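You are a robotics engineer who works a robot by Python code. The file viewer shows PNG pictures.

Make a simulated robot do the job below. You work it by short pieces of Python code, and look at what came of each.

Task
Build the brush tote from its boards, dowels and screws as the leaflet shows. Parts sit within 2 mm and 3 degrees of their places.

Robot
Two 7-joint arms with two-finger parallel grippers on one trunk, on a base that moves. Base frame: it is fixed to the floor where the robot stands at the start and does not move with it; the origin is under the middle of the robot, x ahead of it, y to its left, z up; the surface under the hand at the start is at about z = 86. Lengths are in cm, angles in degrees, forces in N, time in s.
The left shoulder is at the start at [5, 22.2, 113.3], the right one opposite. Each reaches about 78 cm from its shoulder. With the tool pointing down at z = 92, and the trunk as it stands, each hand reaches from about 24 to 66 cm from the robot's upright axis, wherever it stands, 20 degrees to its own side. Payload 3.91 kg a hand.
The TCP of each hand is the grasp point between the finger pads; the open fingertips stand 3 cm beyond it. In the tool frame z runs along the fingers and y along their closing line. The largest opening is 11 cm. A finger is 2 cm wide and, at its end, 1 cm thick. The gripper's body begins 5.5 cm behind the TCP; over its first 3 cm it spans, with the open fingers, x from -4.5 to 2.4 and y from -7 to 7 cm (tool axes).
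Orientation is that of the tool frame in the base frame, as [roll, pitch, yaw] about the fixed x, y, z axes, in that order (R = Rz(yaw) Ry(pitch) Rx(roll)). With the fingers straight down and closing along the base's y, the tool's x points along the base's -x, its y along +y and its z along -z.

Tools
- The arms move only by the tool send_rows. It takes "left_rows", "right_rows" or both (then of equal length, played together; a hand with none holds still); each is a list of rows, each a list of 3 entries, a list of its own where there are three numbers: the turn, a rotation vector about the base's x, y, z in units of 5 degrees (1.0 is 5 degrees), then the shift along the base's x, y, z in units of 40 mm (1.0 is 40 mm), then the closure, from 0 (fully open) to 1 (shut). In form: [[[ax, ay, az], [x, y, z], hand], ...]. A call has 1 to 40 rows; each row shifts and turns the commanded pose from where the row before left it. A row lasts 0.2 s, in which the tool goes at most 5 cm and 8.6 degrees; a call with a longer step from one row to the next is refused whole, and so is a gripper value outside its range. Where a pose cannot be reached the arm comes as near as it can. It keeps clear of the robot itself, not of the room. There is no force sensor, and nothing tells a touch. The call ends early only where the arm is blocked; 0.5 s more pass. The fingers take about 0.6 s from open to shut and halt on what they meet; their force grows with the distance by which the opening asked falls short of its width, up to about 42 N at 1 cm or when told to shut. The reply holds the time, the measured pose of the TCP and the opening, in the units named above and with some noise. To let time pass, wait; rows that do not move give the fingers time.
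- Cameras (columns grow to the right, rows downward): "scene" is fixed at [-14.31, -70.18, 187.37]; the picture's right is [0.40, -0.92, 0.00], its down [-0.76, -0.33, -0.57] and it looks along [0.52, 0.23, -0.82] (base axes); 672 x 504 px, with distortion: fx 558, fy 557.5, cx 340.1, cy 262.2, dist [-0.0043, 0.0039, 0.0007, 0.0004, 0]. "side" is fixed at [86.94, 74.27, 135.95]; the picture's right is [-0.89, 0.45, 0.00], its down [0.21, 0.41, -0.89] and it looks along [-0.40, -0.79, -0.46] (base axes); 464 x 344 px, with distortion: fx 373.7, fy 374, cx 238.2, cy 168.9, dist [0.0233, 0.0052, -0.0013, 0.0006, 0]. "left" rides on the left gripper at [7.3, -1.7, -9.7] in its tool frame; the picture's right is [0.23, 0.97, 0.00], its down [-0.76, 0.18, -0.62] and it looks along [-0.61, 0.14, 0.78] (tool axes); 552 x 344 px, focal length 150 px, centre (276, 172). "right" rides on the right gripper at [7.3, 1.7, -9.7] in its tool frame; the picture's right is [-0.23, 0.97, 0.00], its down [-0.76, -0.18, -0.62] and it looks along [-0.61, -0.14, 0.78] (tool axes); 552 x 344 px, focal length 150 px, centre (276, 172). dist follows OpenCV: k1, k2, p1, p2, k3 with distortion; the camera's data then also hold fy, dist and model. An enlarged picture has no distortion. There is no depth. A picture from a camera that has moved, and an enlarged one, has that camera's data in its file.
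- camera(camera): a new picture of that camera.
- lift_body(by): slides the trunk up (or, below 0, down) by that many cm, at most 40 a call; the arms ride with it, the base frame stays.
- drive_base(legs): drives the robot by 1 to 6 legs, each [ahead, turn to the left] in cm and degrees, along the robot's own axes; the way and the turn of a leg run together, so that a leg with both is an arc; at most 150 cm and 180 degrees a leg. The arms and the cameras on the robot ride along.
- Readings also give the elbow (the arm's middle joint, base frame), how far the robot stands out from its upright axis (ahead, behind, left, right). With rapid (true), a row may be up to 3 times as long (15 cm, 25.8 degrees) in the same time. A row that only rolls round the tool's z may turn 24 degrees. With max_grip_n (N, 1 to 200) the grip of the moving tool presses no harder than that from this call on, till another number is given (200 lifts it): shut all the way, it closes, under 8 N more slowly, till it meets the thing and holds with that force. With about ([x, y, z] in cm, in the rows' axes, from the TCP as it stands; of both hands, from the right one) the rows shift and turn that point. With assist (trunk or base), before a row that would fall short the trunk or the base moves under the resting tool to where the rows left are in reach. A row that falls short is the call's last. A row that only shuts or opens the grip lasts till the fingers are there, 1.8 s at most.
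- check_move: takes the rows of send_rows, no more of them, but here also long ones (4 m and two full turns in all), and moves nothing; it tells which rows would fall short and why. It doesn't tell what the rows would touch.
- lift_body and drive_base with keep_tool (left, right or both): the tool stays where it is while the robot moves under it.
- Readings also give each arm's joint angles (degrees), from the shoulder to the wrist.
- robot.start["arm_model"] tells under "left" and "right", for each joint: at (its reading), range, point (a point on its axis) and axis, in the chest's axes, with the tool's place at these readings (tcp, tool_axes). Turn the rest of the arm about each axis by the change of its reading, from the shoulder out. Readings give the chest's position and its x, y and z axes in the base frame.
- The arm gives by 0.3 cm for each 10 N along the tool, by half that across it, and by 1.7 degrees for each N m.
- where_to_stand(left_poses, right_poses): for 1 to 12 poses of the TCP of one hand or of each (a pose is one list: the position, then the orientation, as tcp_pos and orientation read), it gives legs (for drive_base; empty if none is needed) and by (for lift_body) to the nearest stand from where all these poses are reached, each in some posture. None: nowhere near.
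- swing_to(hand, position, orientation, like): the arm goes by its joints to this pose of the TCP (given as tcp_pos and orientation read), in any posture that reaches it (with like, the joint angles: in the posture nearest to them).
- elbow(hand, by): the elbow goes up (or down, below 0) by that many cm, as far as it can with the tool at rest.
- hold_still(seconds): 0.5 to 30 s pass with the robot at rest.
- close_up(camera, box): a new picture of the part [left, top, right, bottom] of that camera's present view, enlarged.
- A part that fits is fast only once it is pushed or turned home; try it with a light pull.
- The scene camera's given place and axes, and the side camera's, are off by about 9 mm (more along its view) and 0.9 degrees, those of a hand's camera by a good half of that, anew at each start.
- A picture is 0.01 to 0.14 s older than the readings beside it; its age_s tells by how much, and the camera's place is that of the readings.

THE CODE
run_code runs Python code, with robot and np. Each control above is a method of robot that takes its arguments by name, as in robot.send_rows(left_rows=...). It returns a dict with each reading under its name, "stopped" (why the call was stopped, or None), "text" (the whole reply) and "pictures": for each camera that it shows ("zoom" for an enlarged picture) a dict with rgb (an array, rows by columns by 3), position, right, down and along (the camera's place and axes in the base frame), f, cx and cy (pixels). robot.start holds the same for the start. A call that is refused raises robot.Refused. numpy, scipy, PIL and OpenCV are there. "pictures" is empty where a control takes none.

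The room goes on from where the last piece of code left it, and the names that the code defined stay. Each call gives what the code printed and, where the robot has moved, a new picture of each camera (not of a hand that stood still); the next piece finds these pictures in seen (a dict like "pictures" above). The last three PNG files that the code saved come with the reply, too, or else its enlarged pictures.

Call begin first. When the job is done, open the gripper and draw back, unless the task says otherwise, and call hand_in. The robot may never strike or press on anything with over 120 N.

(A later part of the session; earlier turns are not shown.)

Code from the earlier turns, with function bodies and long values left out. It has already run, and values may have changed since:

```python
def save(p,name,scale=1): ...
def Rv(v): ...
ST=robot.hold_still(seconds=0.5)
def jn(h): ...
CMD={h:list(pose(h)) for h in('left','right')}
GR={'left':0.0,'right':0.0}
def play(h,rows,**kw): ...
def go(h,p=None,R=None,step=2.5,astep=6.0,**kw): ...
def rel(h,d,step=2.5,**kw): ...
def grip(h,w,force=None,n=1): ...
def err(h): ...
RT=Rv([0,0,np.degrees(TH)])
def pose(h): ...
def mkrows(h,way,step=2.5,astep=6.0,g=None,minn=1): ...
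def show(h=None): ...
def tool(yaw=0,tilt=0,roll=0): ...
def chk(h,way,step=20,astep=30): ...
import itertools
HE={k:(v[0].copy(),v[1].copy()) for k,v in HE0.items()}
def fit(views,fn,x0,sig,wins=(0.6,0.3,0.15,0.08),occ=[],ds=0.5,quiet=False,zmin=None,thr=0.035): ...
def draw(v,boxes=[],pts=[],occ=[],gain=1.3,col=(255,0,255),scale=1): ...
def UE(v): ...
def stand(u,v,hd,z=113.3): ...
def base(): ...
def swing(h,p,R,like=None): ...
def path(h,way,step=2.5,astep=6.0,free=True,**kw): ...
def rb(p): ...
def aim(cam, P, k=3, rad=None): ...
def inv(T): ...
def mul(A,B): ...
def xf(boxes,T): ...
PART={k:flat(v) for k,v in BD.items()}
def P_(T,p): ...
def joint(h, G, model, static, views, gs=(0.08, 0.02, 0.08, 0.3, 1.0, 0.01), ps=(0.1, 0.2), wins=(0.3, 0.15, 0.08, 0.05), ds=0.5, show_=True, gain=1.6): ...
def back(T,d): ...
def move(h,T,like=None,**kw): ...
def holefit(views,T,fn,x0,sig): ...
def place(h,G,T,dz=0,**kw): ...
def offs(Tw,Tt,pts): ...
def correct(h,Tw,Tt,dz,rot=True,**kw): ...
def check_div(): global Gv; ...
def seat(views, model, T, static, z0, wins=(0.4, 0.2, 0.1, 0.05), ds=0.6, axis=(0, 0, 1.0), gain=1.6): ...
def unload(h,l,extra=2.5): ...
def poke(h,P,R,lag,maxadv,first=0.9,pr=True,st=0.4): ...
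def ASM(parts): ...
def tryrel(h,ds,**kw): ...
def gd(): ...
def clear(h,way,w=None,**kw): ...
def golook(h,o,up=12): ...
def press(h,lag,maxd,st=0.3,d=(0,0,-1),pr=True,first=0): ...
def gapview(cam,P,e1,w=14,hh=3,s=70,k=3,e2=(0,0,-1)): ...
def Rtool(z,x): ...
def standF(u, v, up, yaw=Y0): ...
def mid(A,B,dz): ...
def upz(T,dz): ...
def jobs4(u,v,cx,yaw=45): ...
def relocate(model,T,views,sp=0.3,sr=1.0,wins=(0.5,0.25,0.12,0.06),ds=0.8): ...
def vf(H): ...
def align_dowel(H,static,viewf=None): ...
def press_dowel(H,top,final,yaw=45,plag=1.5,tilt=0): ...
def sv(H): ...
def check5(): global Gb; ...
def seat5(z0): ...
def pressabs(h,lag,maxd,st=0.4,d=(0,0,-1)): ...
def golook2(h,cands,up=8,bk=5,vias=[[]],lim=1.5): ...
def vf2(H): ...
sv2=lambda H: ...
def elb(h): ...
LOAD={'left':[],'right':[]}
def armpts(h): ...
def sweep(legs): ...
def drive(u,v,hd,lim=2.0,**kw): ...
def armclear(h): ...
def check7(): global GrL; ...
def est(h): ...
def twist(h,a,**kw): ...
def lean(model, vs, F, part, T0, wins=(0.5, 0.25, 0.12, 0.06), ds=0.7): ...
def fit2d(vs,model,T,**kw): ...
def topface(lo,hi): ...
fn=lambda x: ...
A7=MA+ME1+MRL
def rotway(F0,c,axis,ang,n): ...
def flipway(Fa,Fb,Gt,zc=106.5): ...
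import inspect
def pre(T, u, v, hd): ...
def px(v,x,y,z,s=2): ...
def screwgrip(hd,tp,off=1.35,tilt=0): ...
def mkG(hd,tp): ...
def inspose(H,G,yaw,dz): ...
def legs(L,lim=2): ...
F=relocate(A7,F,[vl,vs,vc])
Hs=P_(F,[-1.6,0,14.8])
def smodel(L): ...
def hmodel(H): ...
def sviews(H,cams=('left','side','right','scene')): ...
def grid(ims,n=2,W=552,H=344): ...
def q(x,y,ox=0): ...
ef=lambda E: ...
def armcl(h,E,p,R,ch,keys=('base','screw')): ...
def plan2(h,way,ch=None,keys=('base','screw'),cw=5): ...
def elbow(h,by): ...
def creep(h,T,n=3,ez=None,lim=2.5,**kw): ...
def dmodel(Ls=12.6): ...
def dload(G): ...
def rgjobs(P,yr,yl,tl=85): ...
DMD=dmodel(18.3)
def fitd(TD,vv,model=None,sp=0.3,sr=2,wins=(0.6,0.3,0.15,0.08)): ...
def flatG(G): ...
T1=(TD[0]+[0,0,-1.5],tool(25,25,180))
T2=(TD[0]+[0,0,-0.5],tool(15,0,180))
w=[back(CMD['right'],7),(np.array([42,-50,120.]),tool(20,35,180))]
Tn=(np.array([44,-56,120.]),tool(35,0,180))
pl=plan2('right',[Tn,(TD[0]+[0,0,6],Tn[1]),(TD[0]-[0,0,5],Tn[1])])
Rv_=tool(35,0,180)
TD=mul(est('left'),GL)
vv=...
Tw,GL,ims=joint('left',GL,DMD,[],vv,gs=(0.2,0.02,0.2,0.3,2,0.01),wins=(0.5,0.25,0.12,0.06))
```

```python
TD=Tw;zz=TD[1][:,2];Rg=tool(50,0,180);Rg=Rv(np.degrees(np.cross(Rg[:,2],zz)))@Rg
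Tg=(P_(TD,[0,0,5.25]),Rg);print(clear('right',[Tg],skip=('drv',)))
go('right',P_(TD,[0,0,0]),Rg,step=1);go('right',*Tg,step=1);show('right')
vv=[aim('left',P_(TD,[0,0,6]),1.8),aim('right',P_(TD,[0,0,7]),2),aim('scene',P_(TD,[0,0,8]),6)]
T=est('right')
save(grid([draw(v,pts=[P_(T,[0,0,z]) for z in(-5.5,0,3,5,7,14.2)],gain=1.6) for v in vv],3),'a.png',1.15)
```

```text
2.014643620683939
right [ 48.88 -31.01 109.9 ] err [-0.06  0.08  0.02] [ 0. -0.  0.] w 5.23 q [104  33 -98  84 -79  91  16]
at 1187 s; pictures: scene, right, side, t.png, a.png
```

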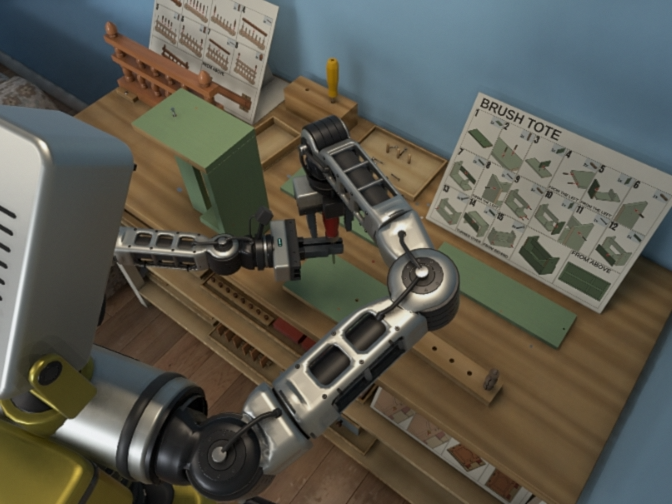

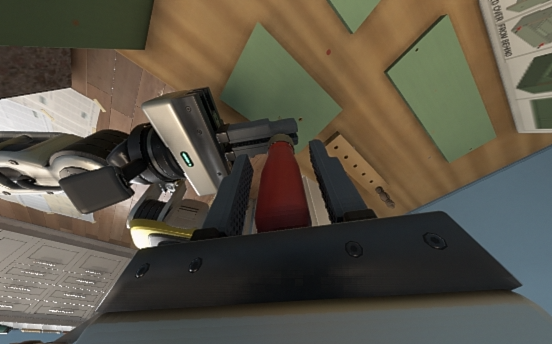

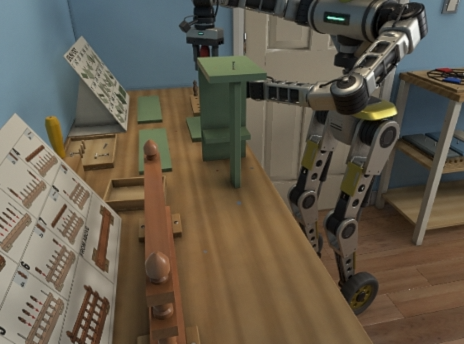

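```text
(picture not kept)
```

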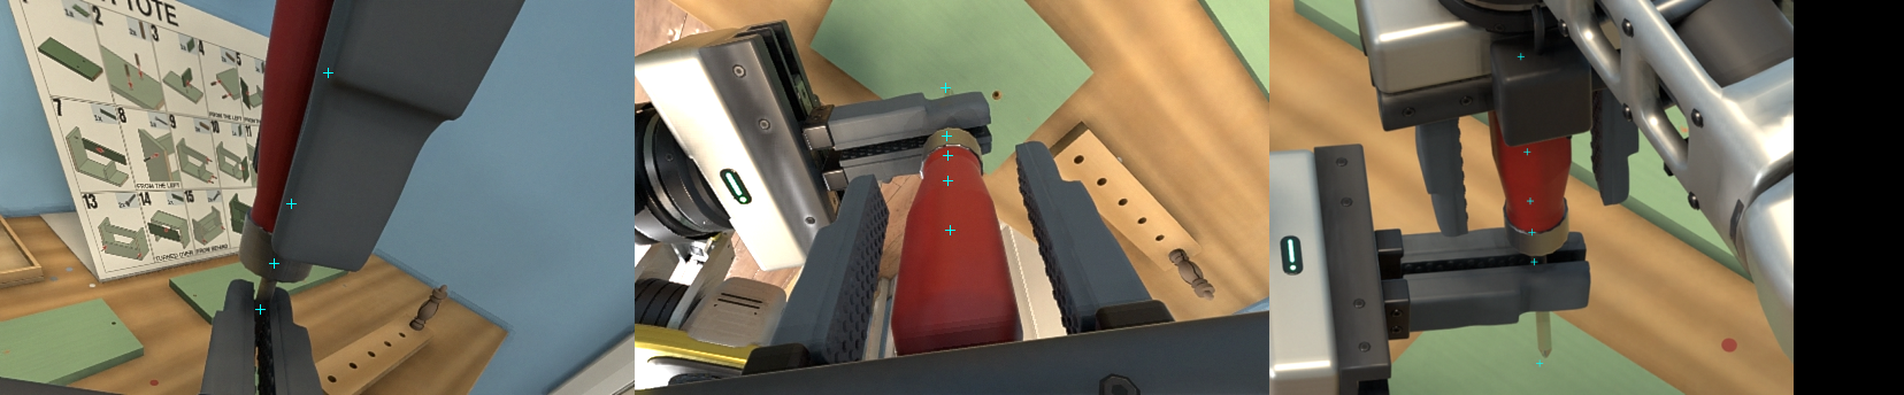

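```python
print(grip('right',0,force=200,n=2));show('right');show('left')
grip('left',4);del PART['drv']
go('left',*back(CMD['left'],9),step=2)
GD=(np.array([0,0,-5.25]),np.eye(3));LOAD['right']=dload(GD)
rel('right',[0,0,6]);
go('left',*upz(back(CMD['left'],0),-5),step=2);show('left')
def roll(h,a,per=20,dz=0.0,**kw):
    # pure roll about the tool's z by a degrees, with an advance dz along it
    n=int(np.ceil(abs(a)/per));z=CMD[h][1][:,2];zb=RT@z
    rows=[[[float(x) for x in zb*a/n/5],[float(x) for x in zb*dz/n/4],GR[h]] for _ in range(n)]
    r=play(h,rows,**kw);CMD[h]=[CMD[h][0]+z*dz,Rv(z*a)@CMD[h][1]];return r
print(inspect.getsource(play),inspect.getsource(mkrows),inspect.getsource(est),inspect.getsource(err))
ims=[];VV=[]
for a_ in(0,90,-180,-45):
    if a_: roll('right',a_)
    T=est('right');v=aim('left',P_(T,[0,0,12]),6);v2=aim('right',P_(T,[0,0,12]),6);VV.append((T,v));show('right')
    ims.append(draw(v,pts=[P_(T,[0,0,z]) for z in(10,12,14.25)],gain=1.5))
ims.append(draw(v2,pts=[P_(T,[0,0,z]) for z in(10,12,14.25)],gain=1.5))
save(grid(ims,3),'a.png',1.15)
```

```text
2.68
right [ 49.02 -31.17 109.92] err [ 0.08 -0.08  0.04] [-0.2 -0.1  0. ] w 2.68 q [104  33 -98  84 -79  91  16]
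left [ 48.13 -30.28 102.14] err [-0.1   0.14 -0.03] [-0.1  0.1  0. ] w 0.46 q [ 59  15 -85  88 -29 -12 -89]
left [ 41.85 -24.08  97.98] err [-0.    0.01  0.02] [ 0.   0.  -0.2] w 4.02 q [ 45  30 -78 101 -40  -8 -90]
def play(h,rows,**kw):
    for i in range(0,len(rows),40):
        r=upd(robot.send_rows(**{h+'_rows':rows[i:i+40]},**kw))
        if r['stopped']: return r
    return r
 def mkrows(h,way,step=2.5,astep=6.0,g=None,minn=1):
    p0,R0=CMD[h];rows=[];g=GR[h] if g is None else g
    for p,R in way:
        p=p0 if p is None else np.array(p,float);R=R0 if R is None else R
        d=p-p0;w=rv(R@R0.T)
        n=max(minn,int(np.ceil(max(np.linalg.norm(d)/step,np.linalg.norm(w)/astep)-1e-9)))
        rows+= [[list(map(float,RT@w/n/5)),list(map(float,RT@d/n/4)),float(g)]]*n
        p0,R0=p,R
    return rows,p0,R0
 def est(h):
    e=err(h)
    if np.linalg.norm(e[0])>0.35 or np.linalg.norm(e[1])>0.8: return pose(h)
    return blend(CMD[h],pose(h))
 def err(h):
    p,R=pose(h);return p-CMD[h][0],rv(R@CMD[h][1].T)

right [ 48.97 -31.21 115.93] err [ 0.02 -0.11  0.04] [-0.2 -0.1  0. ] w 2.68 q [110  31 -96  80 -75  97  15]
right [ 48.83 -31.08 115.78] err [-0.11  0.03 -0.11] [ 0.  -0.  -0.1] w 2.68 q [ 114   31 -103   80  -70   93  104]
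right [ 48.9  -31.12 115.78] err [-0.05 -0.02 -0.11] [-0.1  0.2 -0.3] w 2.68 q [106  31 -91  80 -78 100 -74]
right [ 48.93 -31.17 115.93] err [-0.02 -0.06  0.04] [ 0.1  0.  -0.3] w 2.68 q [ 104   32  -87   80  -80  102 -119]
at 1197 s; pictures: scene, right, left, side, t.png, a.png
```

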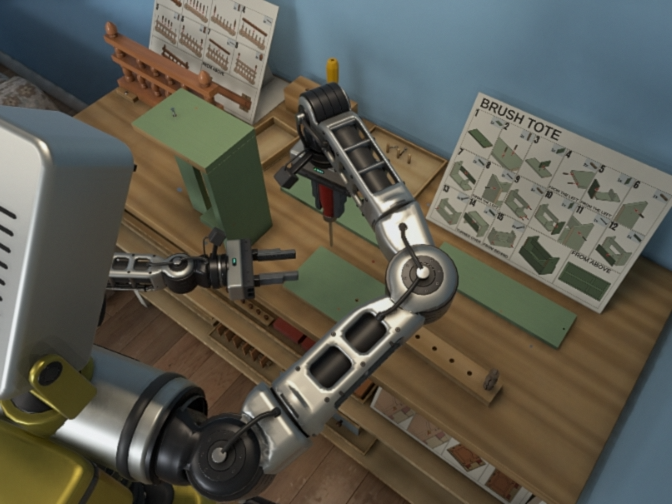

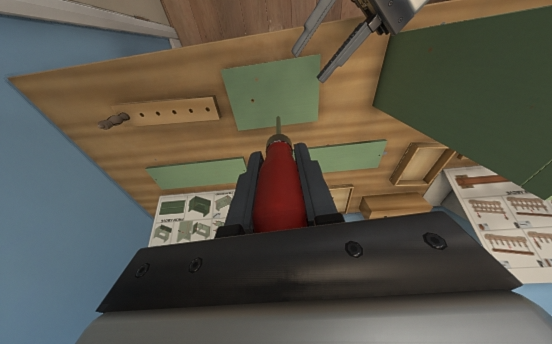

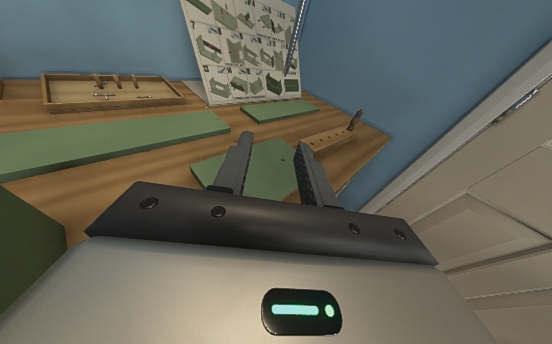

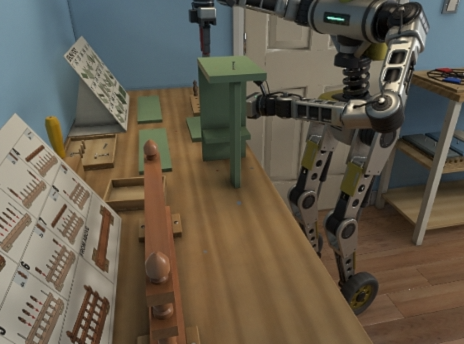

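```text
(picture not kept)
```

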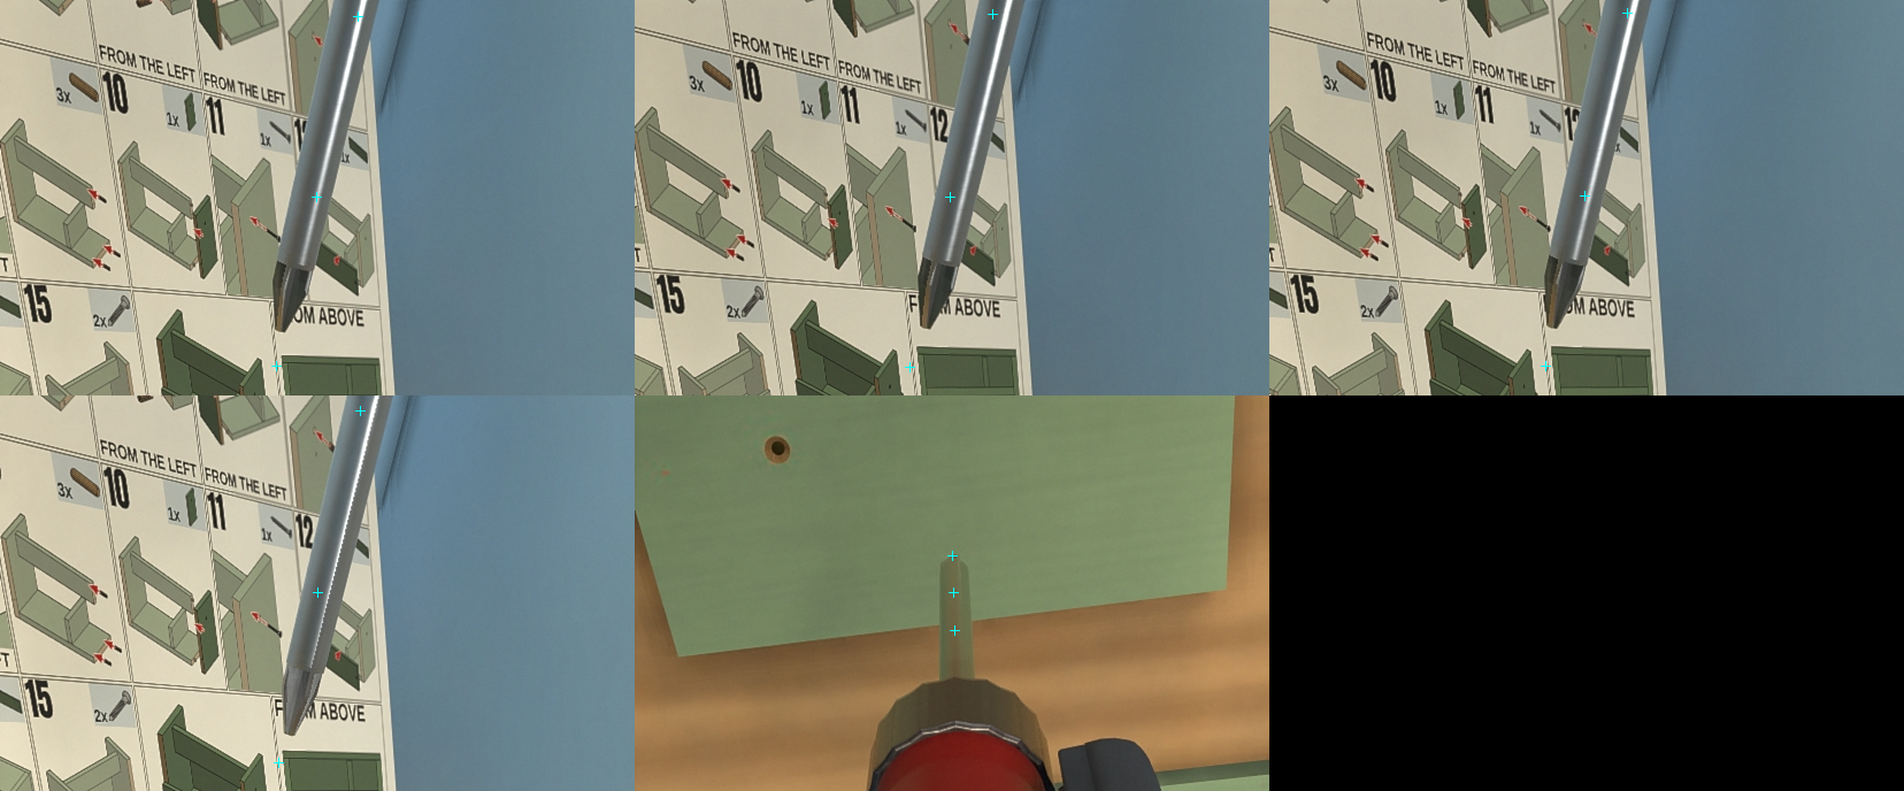

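```python
LD=19.05;TIP=np.array([0.11,0.03,13.8]);roll('right',135)
def cornergrip(F,yaw,rl,X=-0.8,Y=4.8,Z=18.2):
    Rl=tool(yaw,90,rl);return P_(F,[X,Y,Z]),Rl
print(P_(F,[-0.8,4.8,18.2]))
res=[]
for s in itertools.product((0,7.3),(-12,-4,4,12),(0,15,30,45)):
    a_=plan2('right',[(Hs+[0,0,17],tool(s[2],0,180)),(Hs+[0,0,13.5],tool(s[2],0,180))],stand(*s,121.7))
    if a_[0]<10: continue
    for yl in(-40,-60,-80):
      for rl in(90,-90):
        Tl=cornergrip(F,yl,rl);b_=plan2('left',[back(Tl,7),Tl],stand(*s,121.7));res.append((min(a_[0],b_[0]-8),s,yl,rl,a_[0],a_[1],b_[0],b_[1]))
res.sort(key=lambda x:(-x[0],-x[6]))
for r in res[:12]: print(r)
print(tool(-60,90,90)@HE['left'][0],tool(-60,90,-90)@HE['left'][0])
```

```text
[ 43.681   9.388 114.855]
(18.1, (7.3, 4, 15), -80, 90, 18.1, array([ 152.,   15., -125.,   78.,  -32.,   96.,   46.]), 28.0, array([ 25.,  19., -15., 116., -74.,  72.,  45.]))
(18.1, (7.3, 4, 15), -80, -90, 18.1, array([ 152.,   15., -125.,   78.,  -32.,   96.,   46.]), 28.0, array([  25.,   19.,  -15.,  116.,  -74.,   72., -135.]))
(16.9, (7.3, -4, 30), -80, 90, 16.9, array([ 151.,   21., -124.,   79.,  -36.,   98.,   45.]), 46.3, array([ 60.,  36., -61.,  94., -29.,  61.,  13.]))
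(16.9, (7.3, -4, 30), -80, -90, 16.9, array([ 151.,   21., -124.,   79.,  -36.,   98.,   45.]), 32.9, array([ 43.,  21., -32.,  94., 124., -76.,  30.]))
(16.9, (7.3, -4, 30), -60, 90, 16.9, array([ 151.,   21., -124.,   79.,  -36.,   98.,   45.]), 27.0, array([ 25.,  18., -18., 117., -81.,  66.,  47.]))
(16.9, (7.3, -4, 30), -60, -90, 16.9, array([ 151.,   21., -124.,   79.,  -36.,   98.,   45.]), 27.0, array([  25.,   18.,  -18.,  117.,  -81.,   66., -133.]))
(16.8, (7.3, -12, 45), -60, 90, 16.8, array([ 153.,   24., -130.,   79.,  -36.,   98.,   38.]), 36.5, array([ 63.,  31., -64.,  91., -31.,  53.,  13.]))
(16.8, (7.3, -12, 45), -80, 90, 16.8, array([ 153.,   24., -130.,   79.,  -36.,   98.,   38.]), 30.7, array([  95.,   14., -116.,   61.,   20.,   83.,  -19.]))
(16.8, (7.3, -12, 45), -40, 90, 16.8, array([ 153.,   24., -130.,   79.,  -36.,   98.,   38.]), 29.3, array([ 31.,  19., -29., 115., -87.,  53.,  51.]))
(16.8, (7.3, -12, 45), -40, -90, 16.8, array([ 153.,   24., -130.,   79.,  -36.,   98.,   38.]), 29.3, array([  31.,   19.,  -29.,  115.,  -87.,   53., -129.]))
(16.8, (7.3, -12, 45), -60, -90, 16.8, array([ 153.,   24., -130.,   79.,  -36.,   98.,   38.]), 27.9, array([ 48.,  21., -40.,  91., 124., -65.,  28.]))
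(15.1, (7.3, 12, 15), -80, 90, 15.1, array([ 155.,   30., -124.,   88.,  -38.,   99.,   45.]), 25.8, array([ 30.,  18., -31., 118., -82.,  58.,  49.]))
[ 1.074 11.712 -1.646] [-10.68    4.926   1.646]
at 1198 s; pictures: scene, right, side
```

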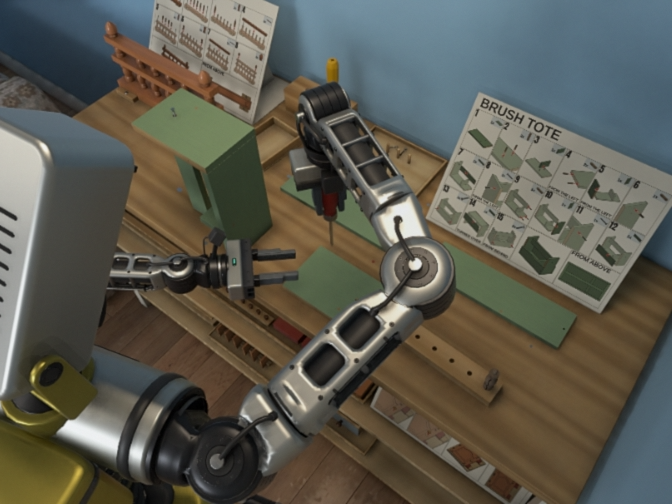

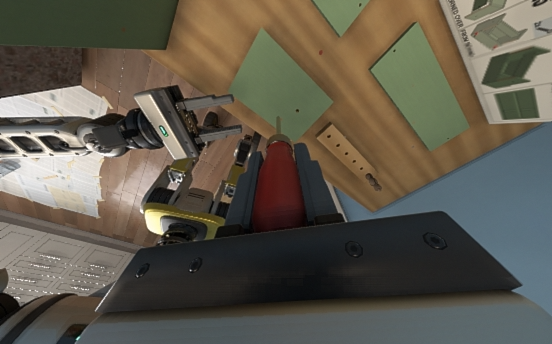

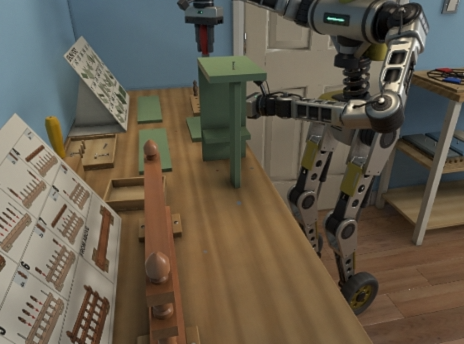

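```python
hd_=base()[2]
w=[(np.array([32,-17,104.]),CMD['left'][1]),(rb([38,12,116]),tool(hd_-70,90,-135)),(rb([36,24,118]),tool(hd_-85,90,-90))]
print(clear('left',[CMD['left']]+w));path('left',w);show('left');print(elb('left'))
go('right',rb([46,-16,134.5]),tool(hd_,0,180));show('right');print(elb('right'))
drive(7.3,-4,30);show('right');show('left')
```

```text
4.010270131163892
left [ 24.59   3.31 117.99] err [ 0.02 -0.05 -0.01] [-0.1 -0.  -0. ] w 4.02 q [   4   61    9  112  -32   71 -156]
[ -9.296  19.152 107.7  ]
right [ 44.99 -32.63 134.51] err [-0.03 -0.19  0.01] [-0.   0.1  0.1] w 2.68 q [ 138   23 -110   63  -51  110   40]
[ 28.497 -53.51  142.35 ]
base [ 7.5 -4.  29.4] ([[0.0, 51.0], [28.0, 0.0], [0.0, -37.0]], np.float64(4.6), 'base')
right [ 55.37   4.31 134.52] err [0. 0. 0.] [0. 0. 0.] w 2.68 q [ 137   23 -109   63  -51  110   40]
left [ 27.24  34.3  118.08] err [0. 0. 0.] [0. 0. 0.] w 4.02 q [   4   60    9  112  -32   71 -156]
at 1211 s; pictures: scene, right, left, side
```

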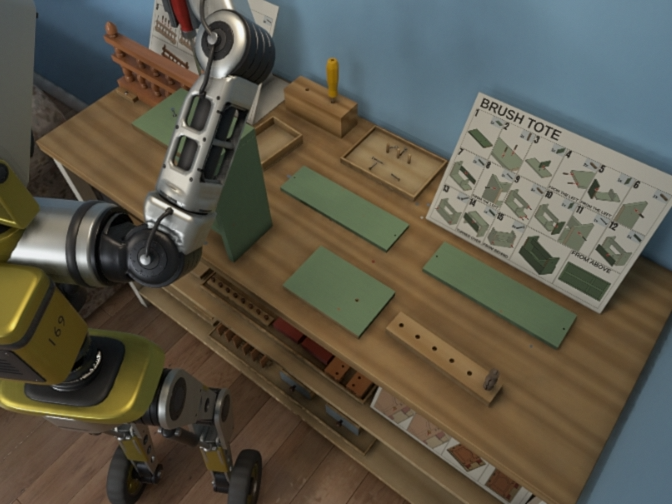

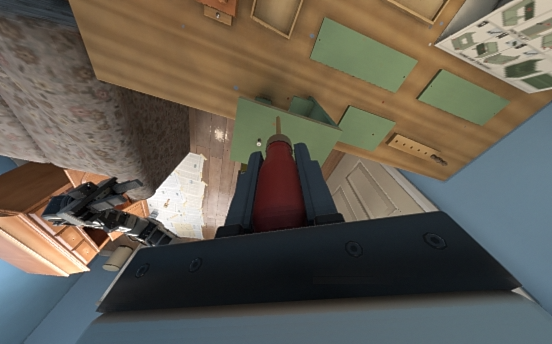

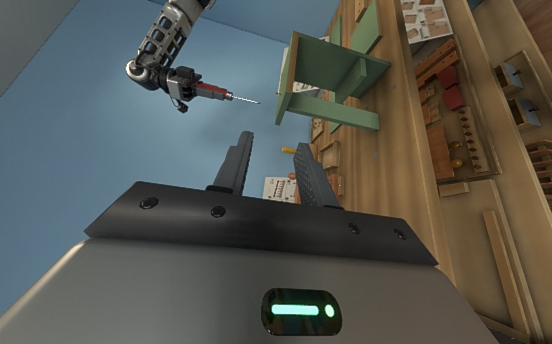

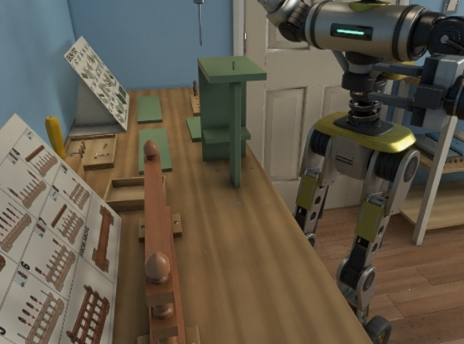

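```python
Tl=cornergrip(F,-60,-90);grip('left',3.6)
w=[back(Tl,12),back(Tl,6.5)];print(clear('left',[CMD['left']]+w),clear('left',[Tl],pr=False),chk('left',w+[Tl],10,20))
path('left',w);show('left')
v=aim('left',P_(F,[3,0,14]),1.5)
Fl=relocate(A7,F,[v],sp=0.2,sr=0.3)
x=fit([v],lambda x:xf(A7,(F[0]+x,F[1])),np.zeros(3),[0.3]*3,wins=(0.4,0.2,0.1,0.05),ds=0.6)
Tl=(Tl[0]+x,Tl[1]);go('left',*Tl,step=1,free=False);show('left')
v2=aim('left',P_(F,[0,2,16]),3);vs=aim('side',Hs,5)
save(grid([draw(v,xf(A7,(F[0]+x,F[1]))),draw(v2,xf(A7,(F[0]+x,F[1]))),draw(vs)],3),'a.png',1.15)
```

```text
1.5507124734027409 1.0037436945284934 every row is in reach
left [ 40.3   15.15 114.76] err [-0.08  0.08 -0.06] [ 0.  -0.1 -0.1] w 3.63 q [  35   37  -36  117  -65   46 -140]
 fit [-0.016 -0.094 -0.087  0.004 -0.045 -0.727] n 275 med 0.022 sd [0.02 0.02 0.01 0.04 0.06 0.11]
 fit [-0.098  0.06  -0.085] n 355 med 0.017 sd [0.01 0.01 0.01]
left [ 43.54   9.3  114.82] err [-0.05 -0.14  0.05] [-0.  -0.  -0.1] w 3.63 q [  41   29  -46  115  -76   39 -133]
at 1217 s; pictures: scene, left, side, t.png, a.png
```

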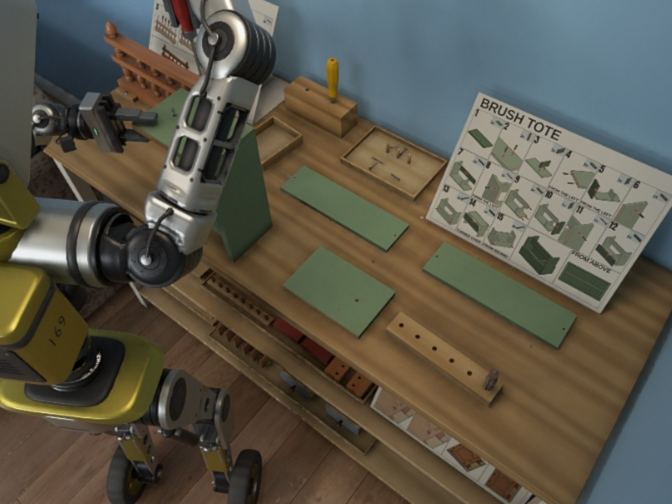

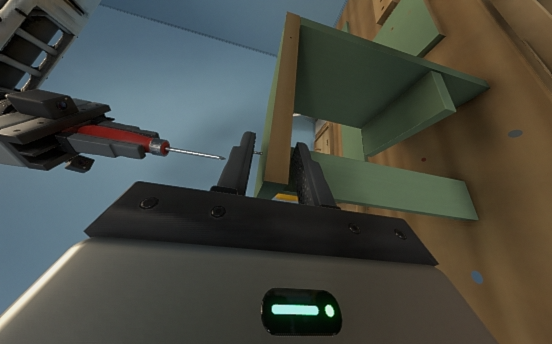

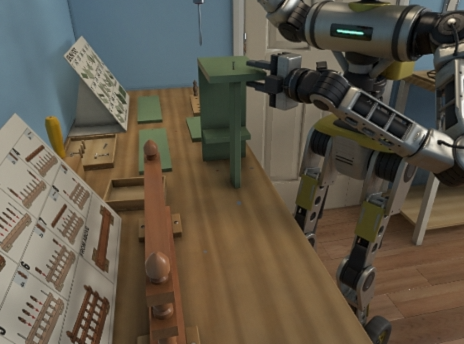

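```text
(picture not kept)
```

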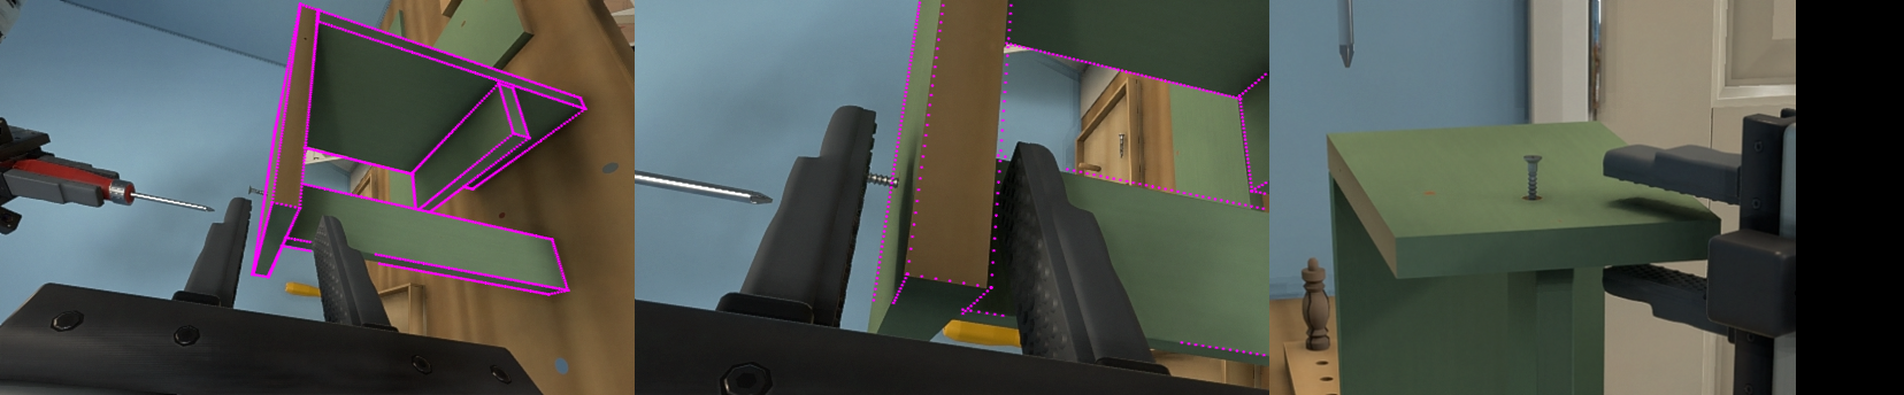

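```python
go('left',*back(CMD['left'],2.3),step=1,free=False);show('left')
print(grip('left',0,force=35,n=2));show('left')
HD=Hs+[0,0,1.65];Rd=tool(30,0,180)
go('right',HD+[0,0,3]-Rd@TIP,Rd);go('right',HD+[0,0,0.6]-Rd@TIP,Rd,step=1);show('right')
def dviews(P,cams=('left','side','right'),k=6):
    T=est('right');vv=[aim(c,P,k) for c in cams];return vv,[draw(v,pts=[P,P_(T,TIP)],gain=1.5) for v in vv]
vv,ims=dviews(HD);save(grid(ims,3),'a.png',1.15)
print(chk('right',[(CMD['right'][0],Rv([0,0,a_])@Rd) for a_ in range(20,201,20)],10,21)[:200])
print(chk('right',[(CMD['right'][0],Rv([0,0,-a_])@Rd) for a_ in range(20,141,20)],10,21)[:200])
```

```text
left [ 42.24  11.38 114.89] err [-0.2  -0.06  0.12] [ 0.1 -0.   0.1] w 3.63 q [  39   32  -43  116  -72   41 -136]
1.58
left [ 42.27  11.39 114.88] err [-0.17 -0.05  0.11] [ 0.  -0.1 -0.2] w 1.58 q [  39   32  -43  116  -72   41 -136]
right [ 48.26   5.75 131.76] err [-0.05 -0.11  0.03] [0.  0.  0.2] w 2.67 q [ 140   25 -106   81  -47  104   54]
every row is in reach
every row is in reach
at 1221 s; pictures: scene, right, left, side, t.png, a.png
```

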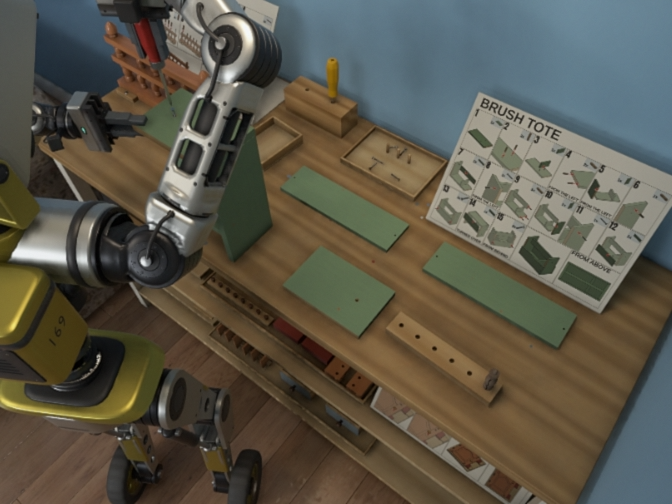

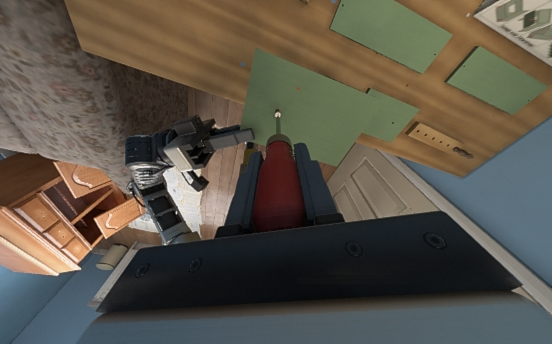

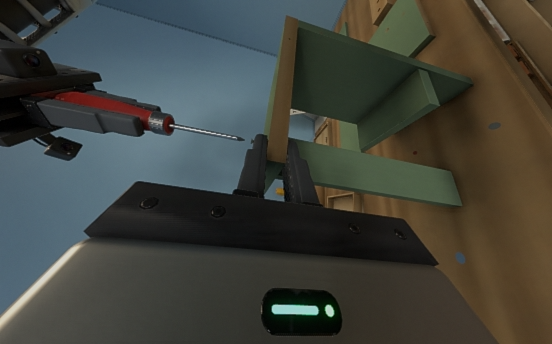

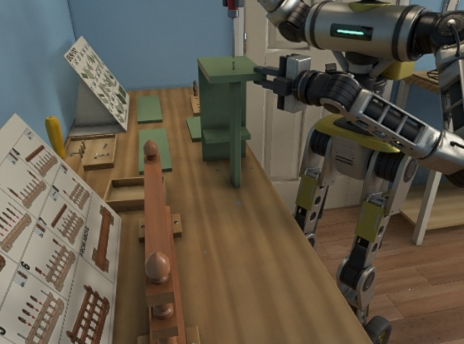

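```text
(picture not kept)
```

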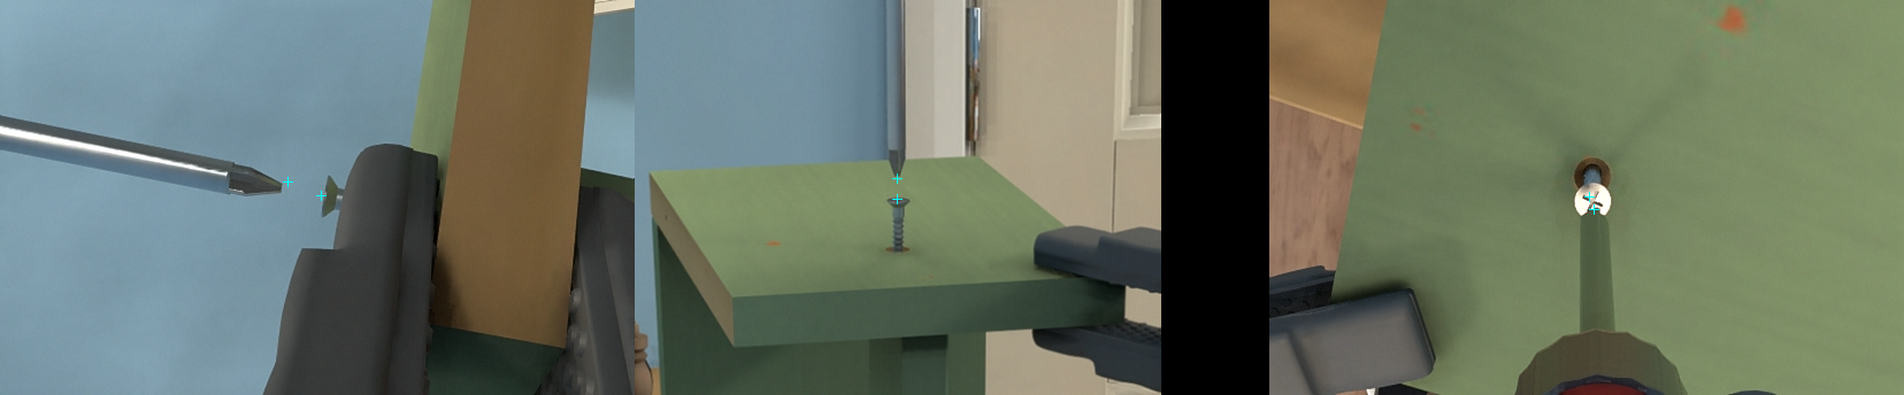

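```python
def tipz(): return P_(pose('right'),TIP)
log=press('right',0.3,1.5,st=0.25);show('right');print(tipz()-Hs)
vv,ims=dviews(HD)
for k in range(3):
    roll('right',28,per=10);print(jn('right')[6].round(),(tipz()-Hs).round(2),np.round(np.r_[err('right')],2))
vv,ims2=dviews(HD);save(grid(ims+ims2,3),'a.png',1.15)
```

```text
(adv,lag) 0.26,-0.01 0.51,-0.01 0.78,-0.03 0.94,0.06 1.03,0.22 1.04,0.39
right [ 48.21   5.87 130.72] err [-0.1   0.02  0.42] [ 0.1 -0.   0.2] w 2.67 q [ 139   26 -106   83  -48  102   54]
[-0.107  0.006  1.248]
80.0 [-0.07 -0.08  1.25] [-0.08  0.02  0.42  0.   -0.1   0.41]
104.0 [-0.13 -0.05  1.23] [-0.1   0.    0.4   0.4  -0.08  0.31]
131.0 [-0.11 -0.08  1.22] [-0.06  0.07  0.39  0.12 -0.16  0.41]
at 1227 s; pictures: scene, right, side, t.png, a.png
```

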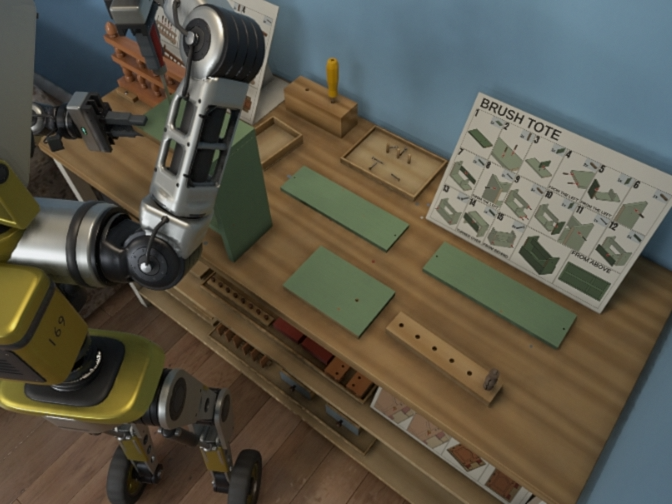

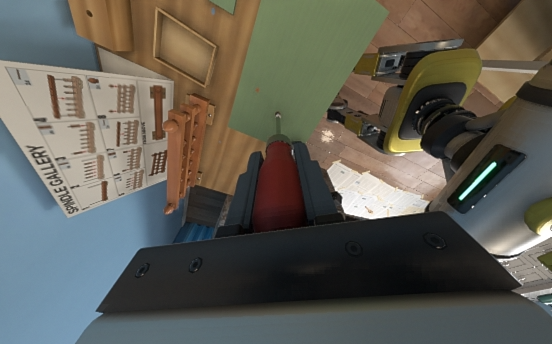

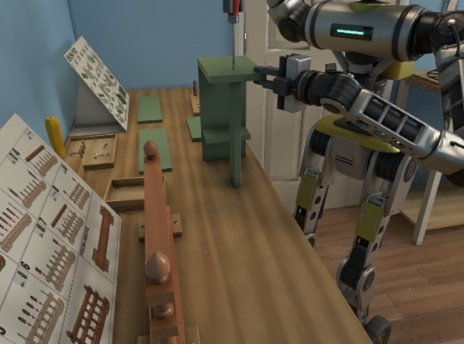

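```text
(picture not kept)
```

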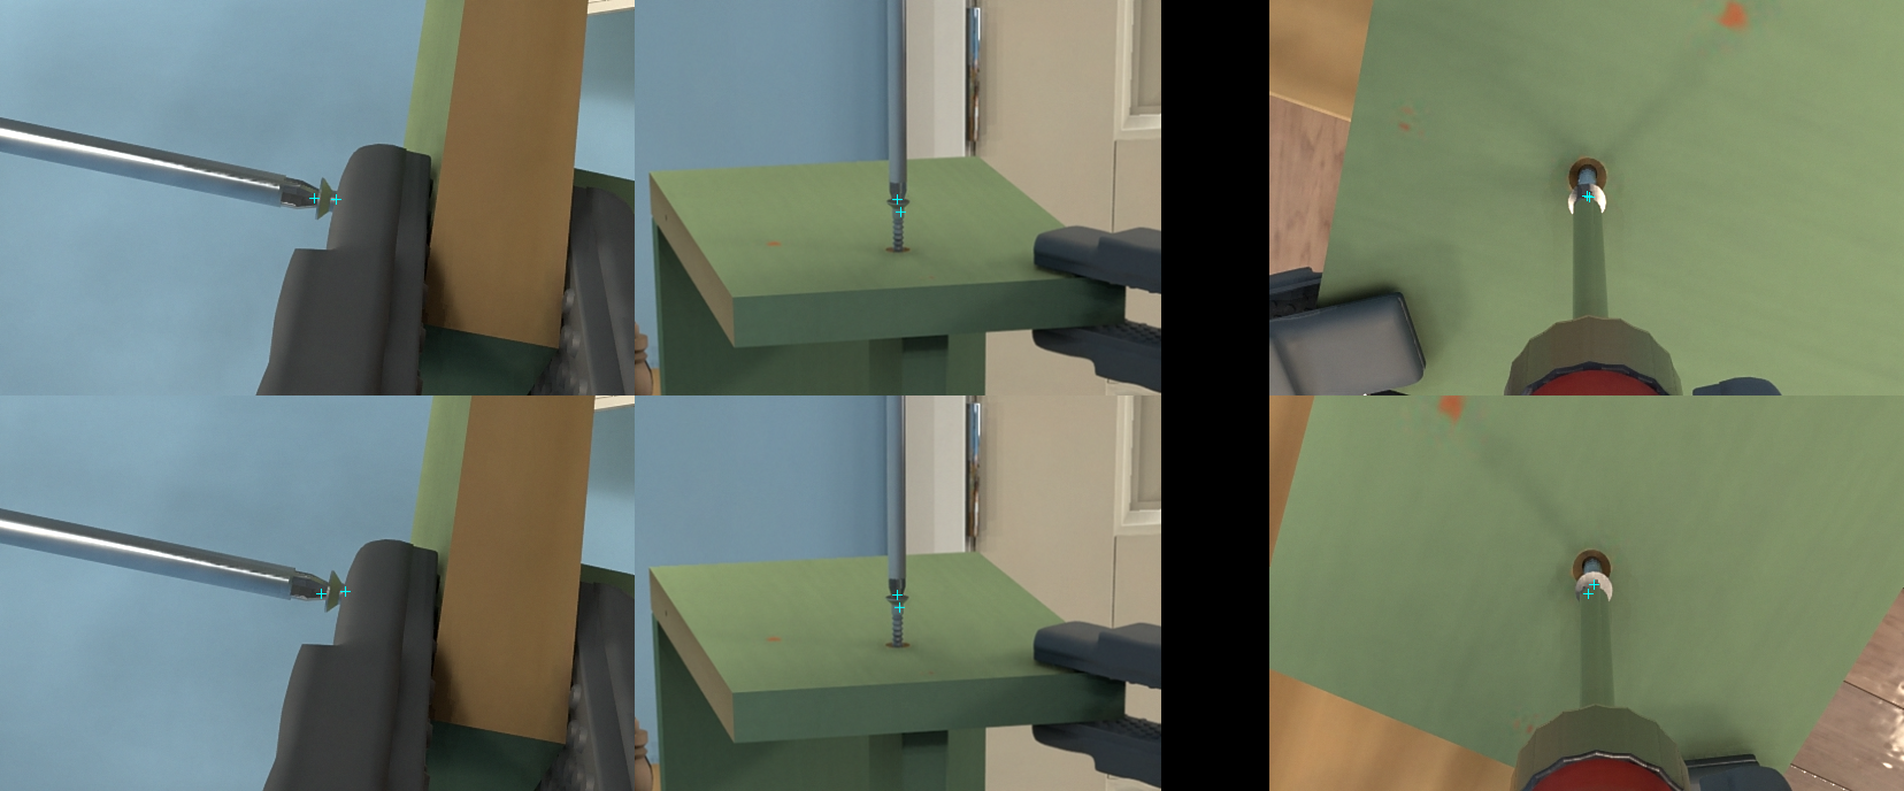

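```python
def rep(t=''): 
    e=err('right');print(t,'J7 %.0f'%jn('right')[6],'tip',(tipz()-Hs).round(2),'lag %.2f'%e[0][2],'rot',e[1].round(1),'L',np.r_[err('left')].round(1),'w',ST['right_grip_width'],ST['stopped'] or '')
rel('right',[-0.05,0,-0.2],free=False,tol=3);rep()
for k in range(2):
    roll('right',-240,per=15);rep('back')
    roll('right',240,per=15,dz=0.12);rep('fwd ')
vv,ims=dviews(HD);save(grid(ims,3),'a.png',1.15)
```

```text
J7 131 tip [-0.11 -0.05  1.22] lag 0.59 rot [ 0.2 -0.2  0.3] L [-0.2 -0.1  0.1  0.  -0.1 -0.1] w 2.67 
back J7 -96 tip [-0.27 -0.02  1.33] lag 0.70 rot [ 0.3 -0.4 -0.3] L [-0.2 -0.1  0.1  0.  -0.2  0.1] w 2.67 
fwd  J7 130 tip [-0.08 -0.01  1.06] lag 0.55 rot [ 0.5 -0.3  0.5] L [-0.2 -0.1  0.1 -0.  -0.1 -0. ] w 2.67 
back J7 -97 tip [-0.26  0.02  1.08] lag 0.57 rot [ 0.4 -0.5 -0.2] L [-0.2 -0.1  0.1  0.  -0.1  0. ] w 2.67 
fwd  J7 131 tip [-0.19 -0.02  0.93] lag 0.54 rot [ 0.4 -0.3  0.5] L [-0.2 -0.1  0.1 -0.  -0.   0. ] w 2.67
at 1242 s; pictures: scene, side, t.png, a.png
```

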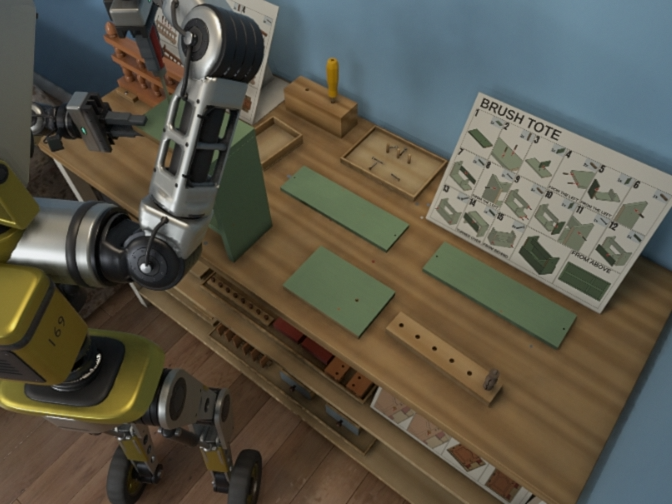

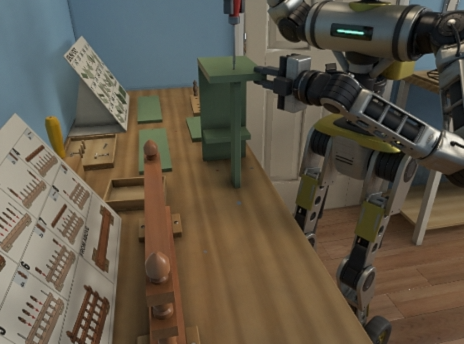

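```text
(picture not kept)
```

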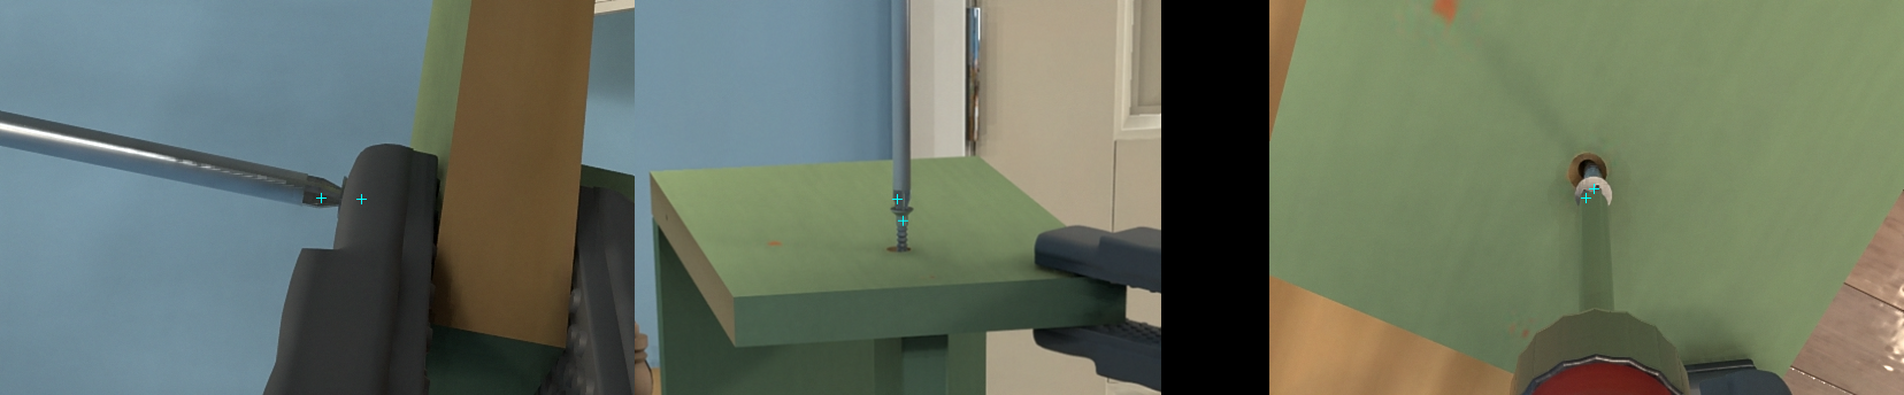

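```python
rel('right',[0.17,0.08,0],free=False,tol=3);rep()
vv,ims=dviews(HD-[0,0,0.8])
for k in range(3):
    roll('right',-240,per=15);rep('back')
    roll('right',240,per=15,dz=0.15);rep('fwd ')
vv,ims2=dviews(HD-[0,0,1]);save(grid(ims+ims2,3),'a.png',1.15)
```

```text
J7 131 tip [-0.11  0.08  0.93] lag 0.54 rot [ 0.3 -0.1  0.2] L [-0.2 -0.1  0.1 -0.  -0.   0. ] w 2.67 
back J7 -97 tip [-0.25  0.08  1.01] lag 0.62 rot [0.2 0.2 0.1] L [-0.2 -0.1  0.1 -0.  -0.   0. ] w 2.67 
fwd  J7 130 tip [-0.09 -0.08  0.88] lag 0.64 rot [ 0.3 -0.   0.6] L [-0.2 -0.1  0.1 -0.  -0.   0. ] w 2.67 
back J7 -97 tip [-0.31 -0.07  0.83] lag 0.59 rot [ 0.3  0.2 -0.3] L [-0.2 -0.1  0.1 -0.  -0.   0. ] w 2.67 
fwd  J7 131 tip [-0.13 -0.02  0.73] lag 0.64 rot [-0.1  0.2  0.7] L [-0.2 -0.1  0.1 -0.  -0.   0. ] w 2.67 
back J7 -97 tip [-0.26  0.16  0.64] lag 0.55 rot [0.2 0.4 0.3] L [-0.2 -0.1  0.1 -0.  -0.   0. ] w 2.67 
fwd  J7 131 tip [-0.13 -0.18  0.6 ] lag 0.66 rot [-0.1  0.2  0.6] L [-0.2 -0.1  0.1 -0.  -0.   0. ] w 2.67
at 1264 s; pictures: scene, right, side, t.png, a.png
```

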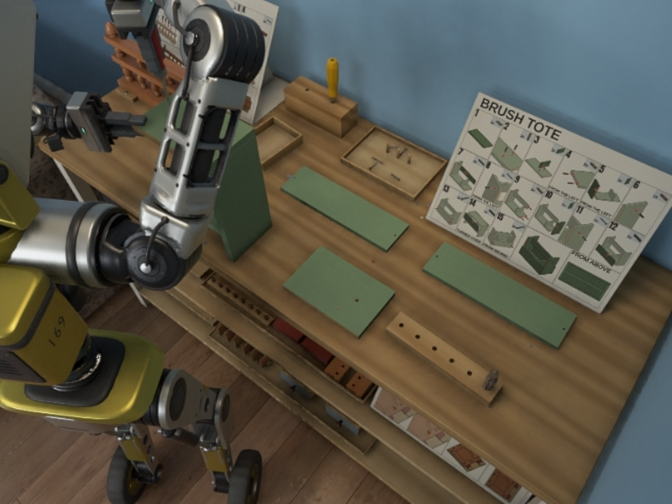

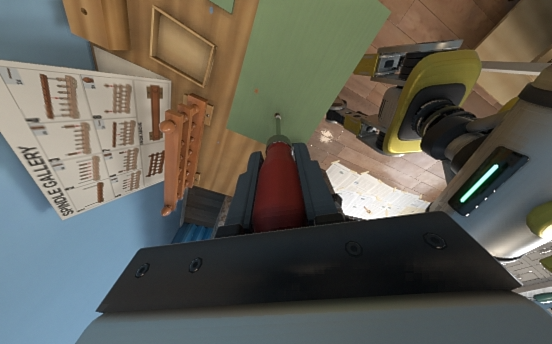

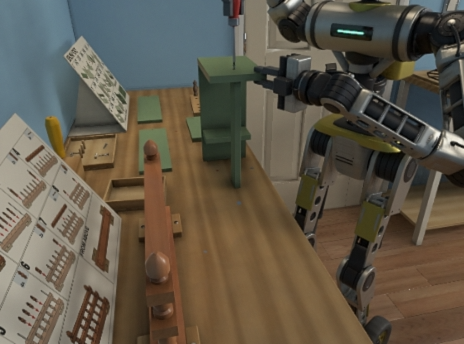

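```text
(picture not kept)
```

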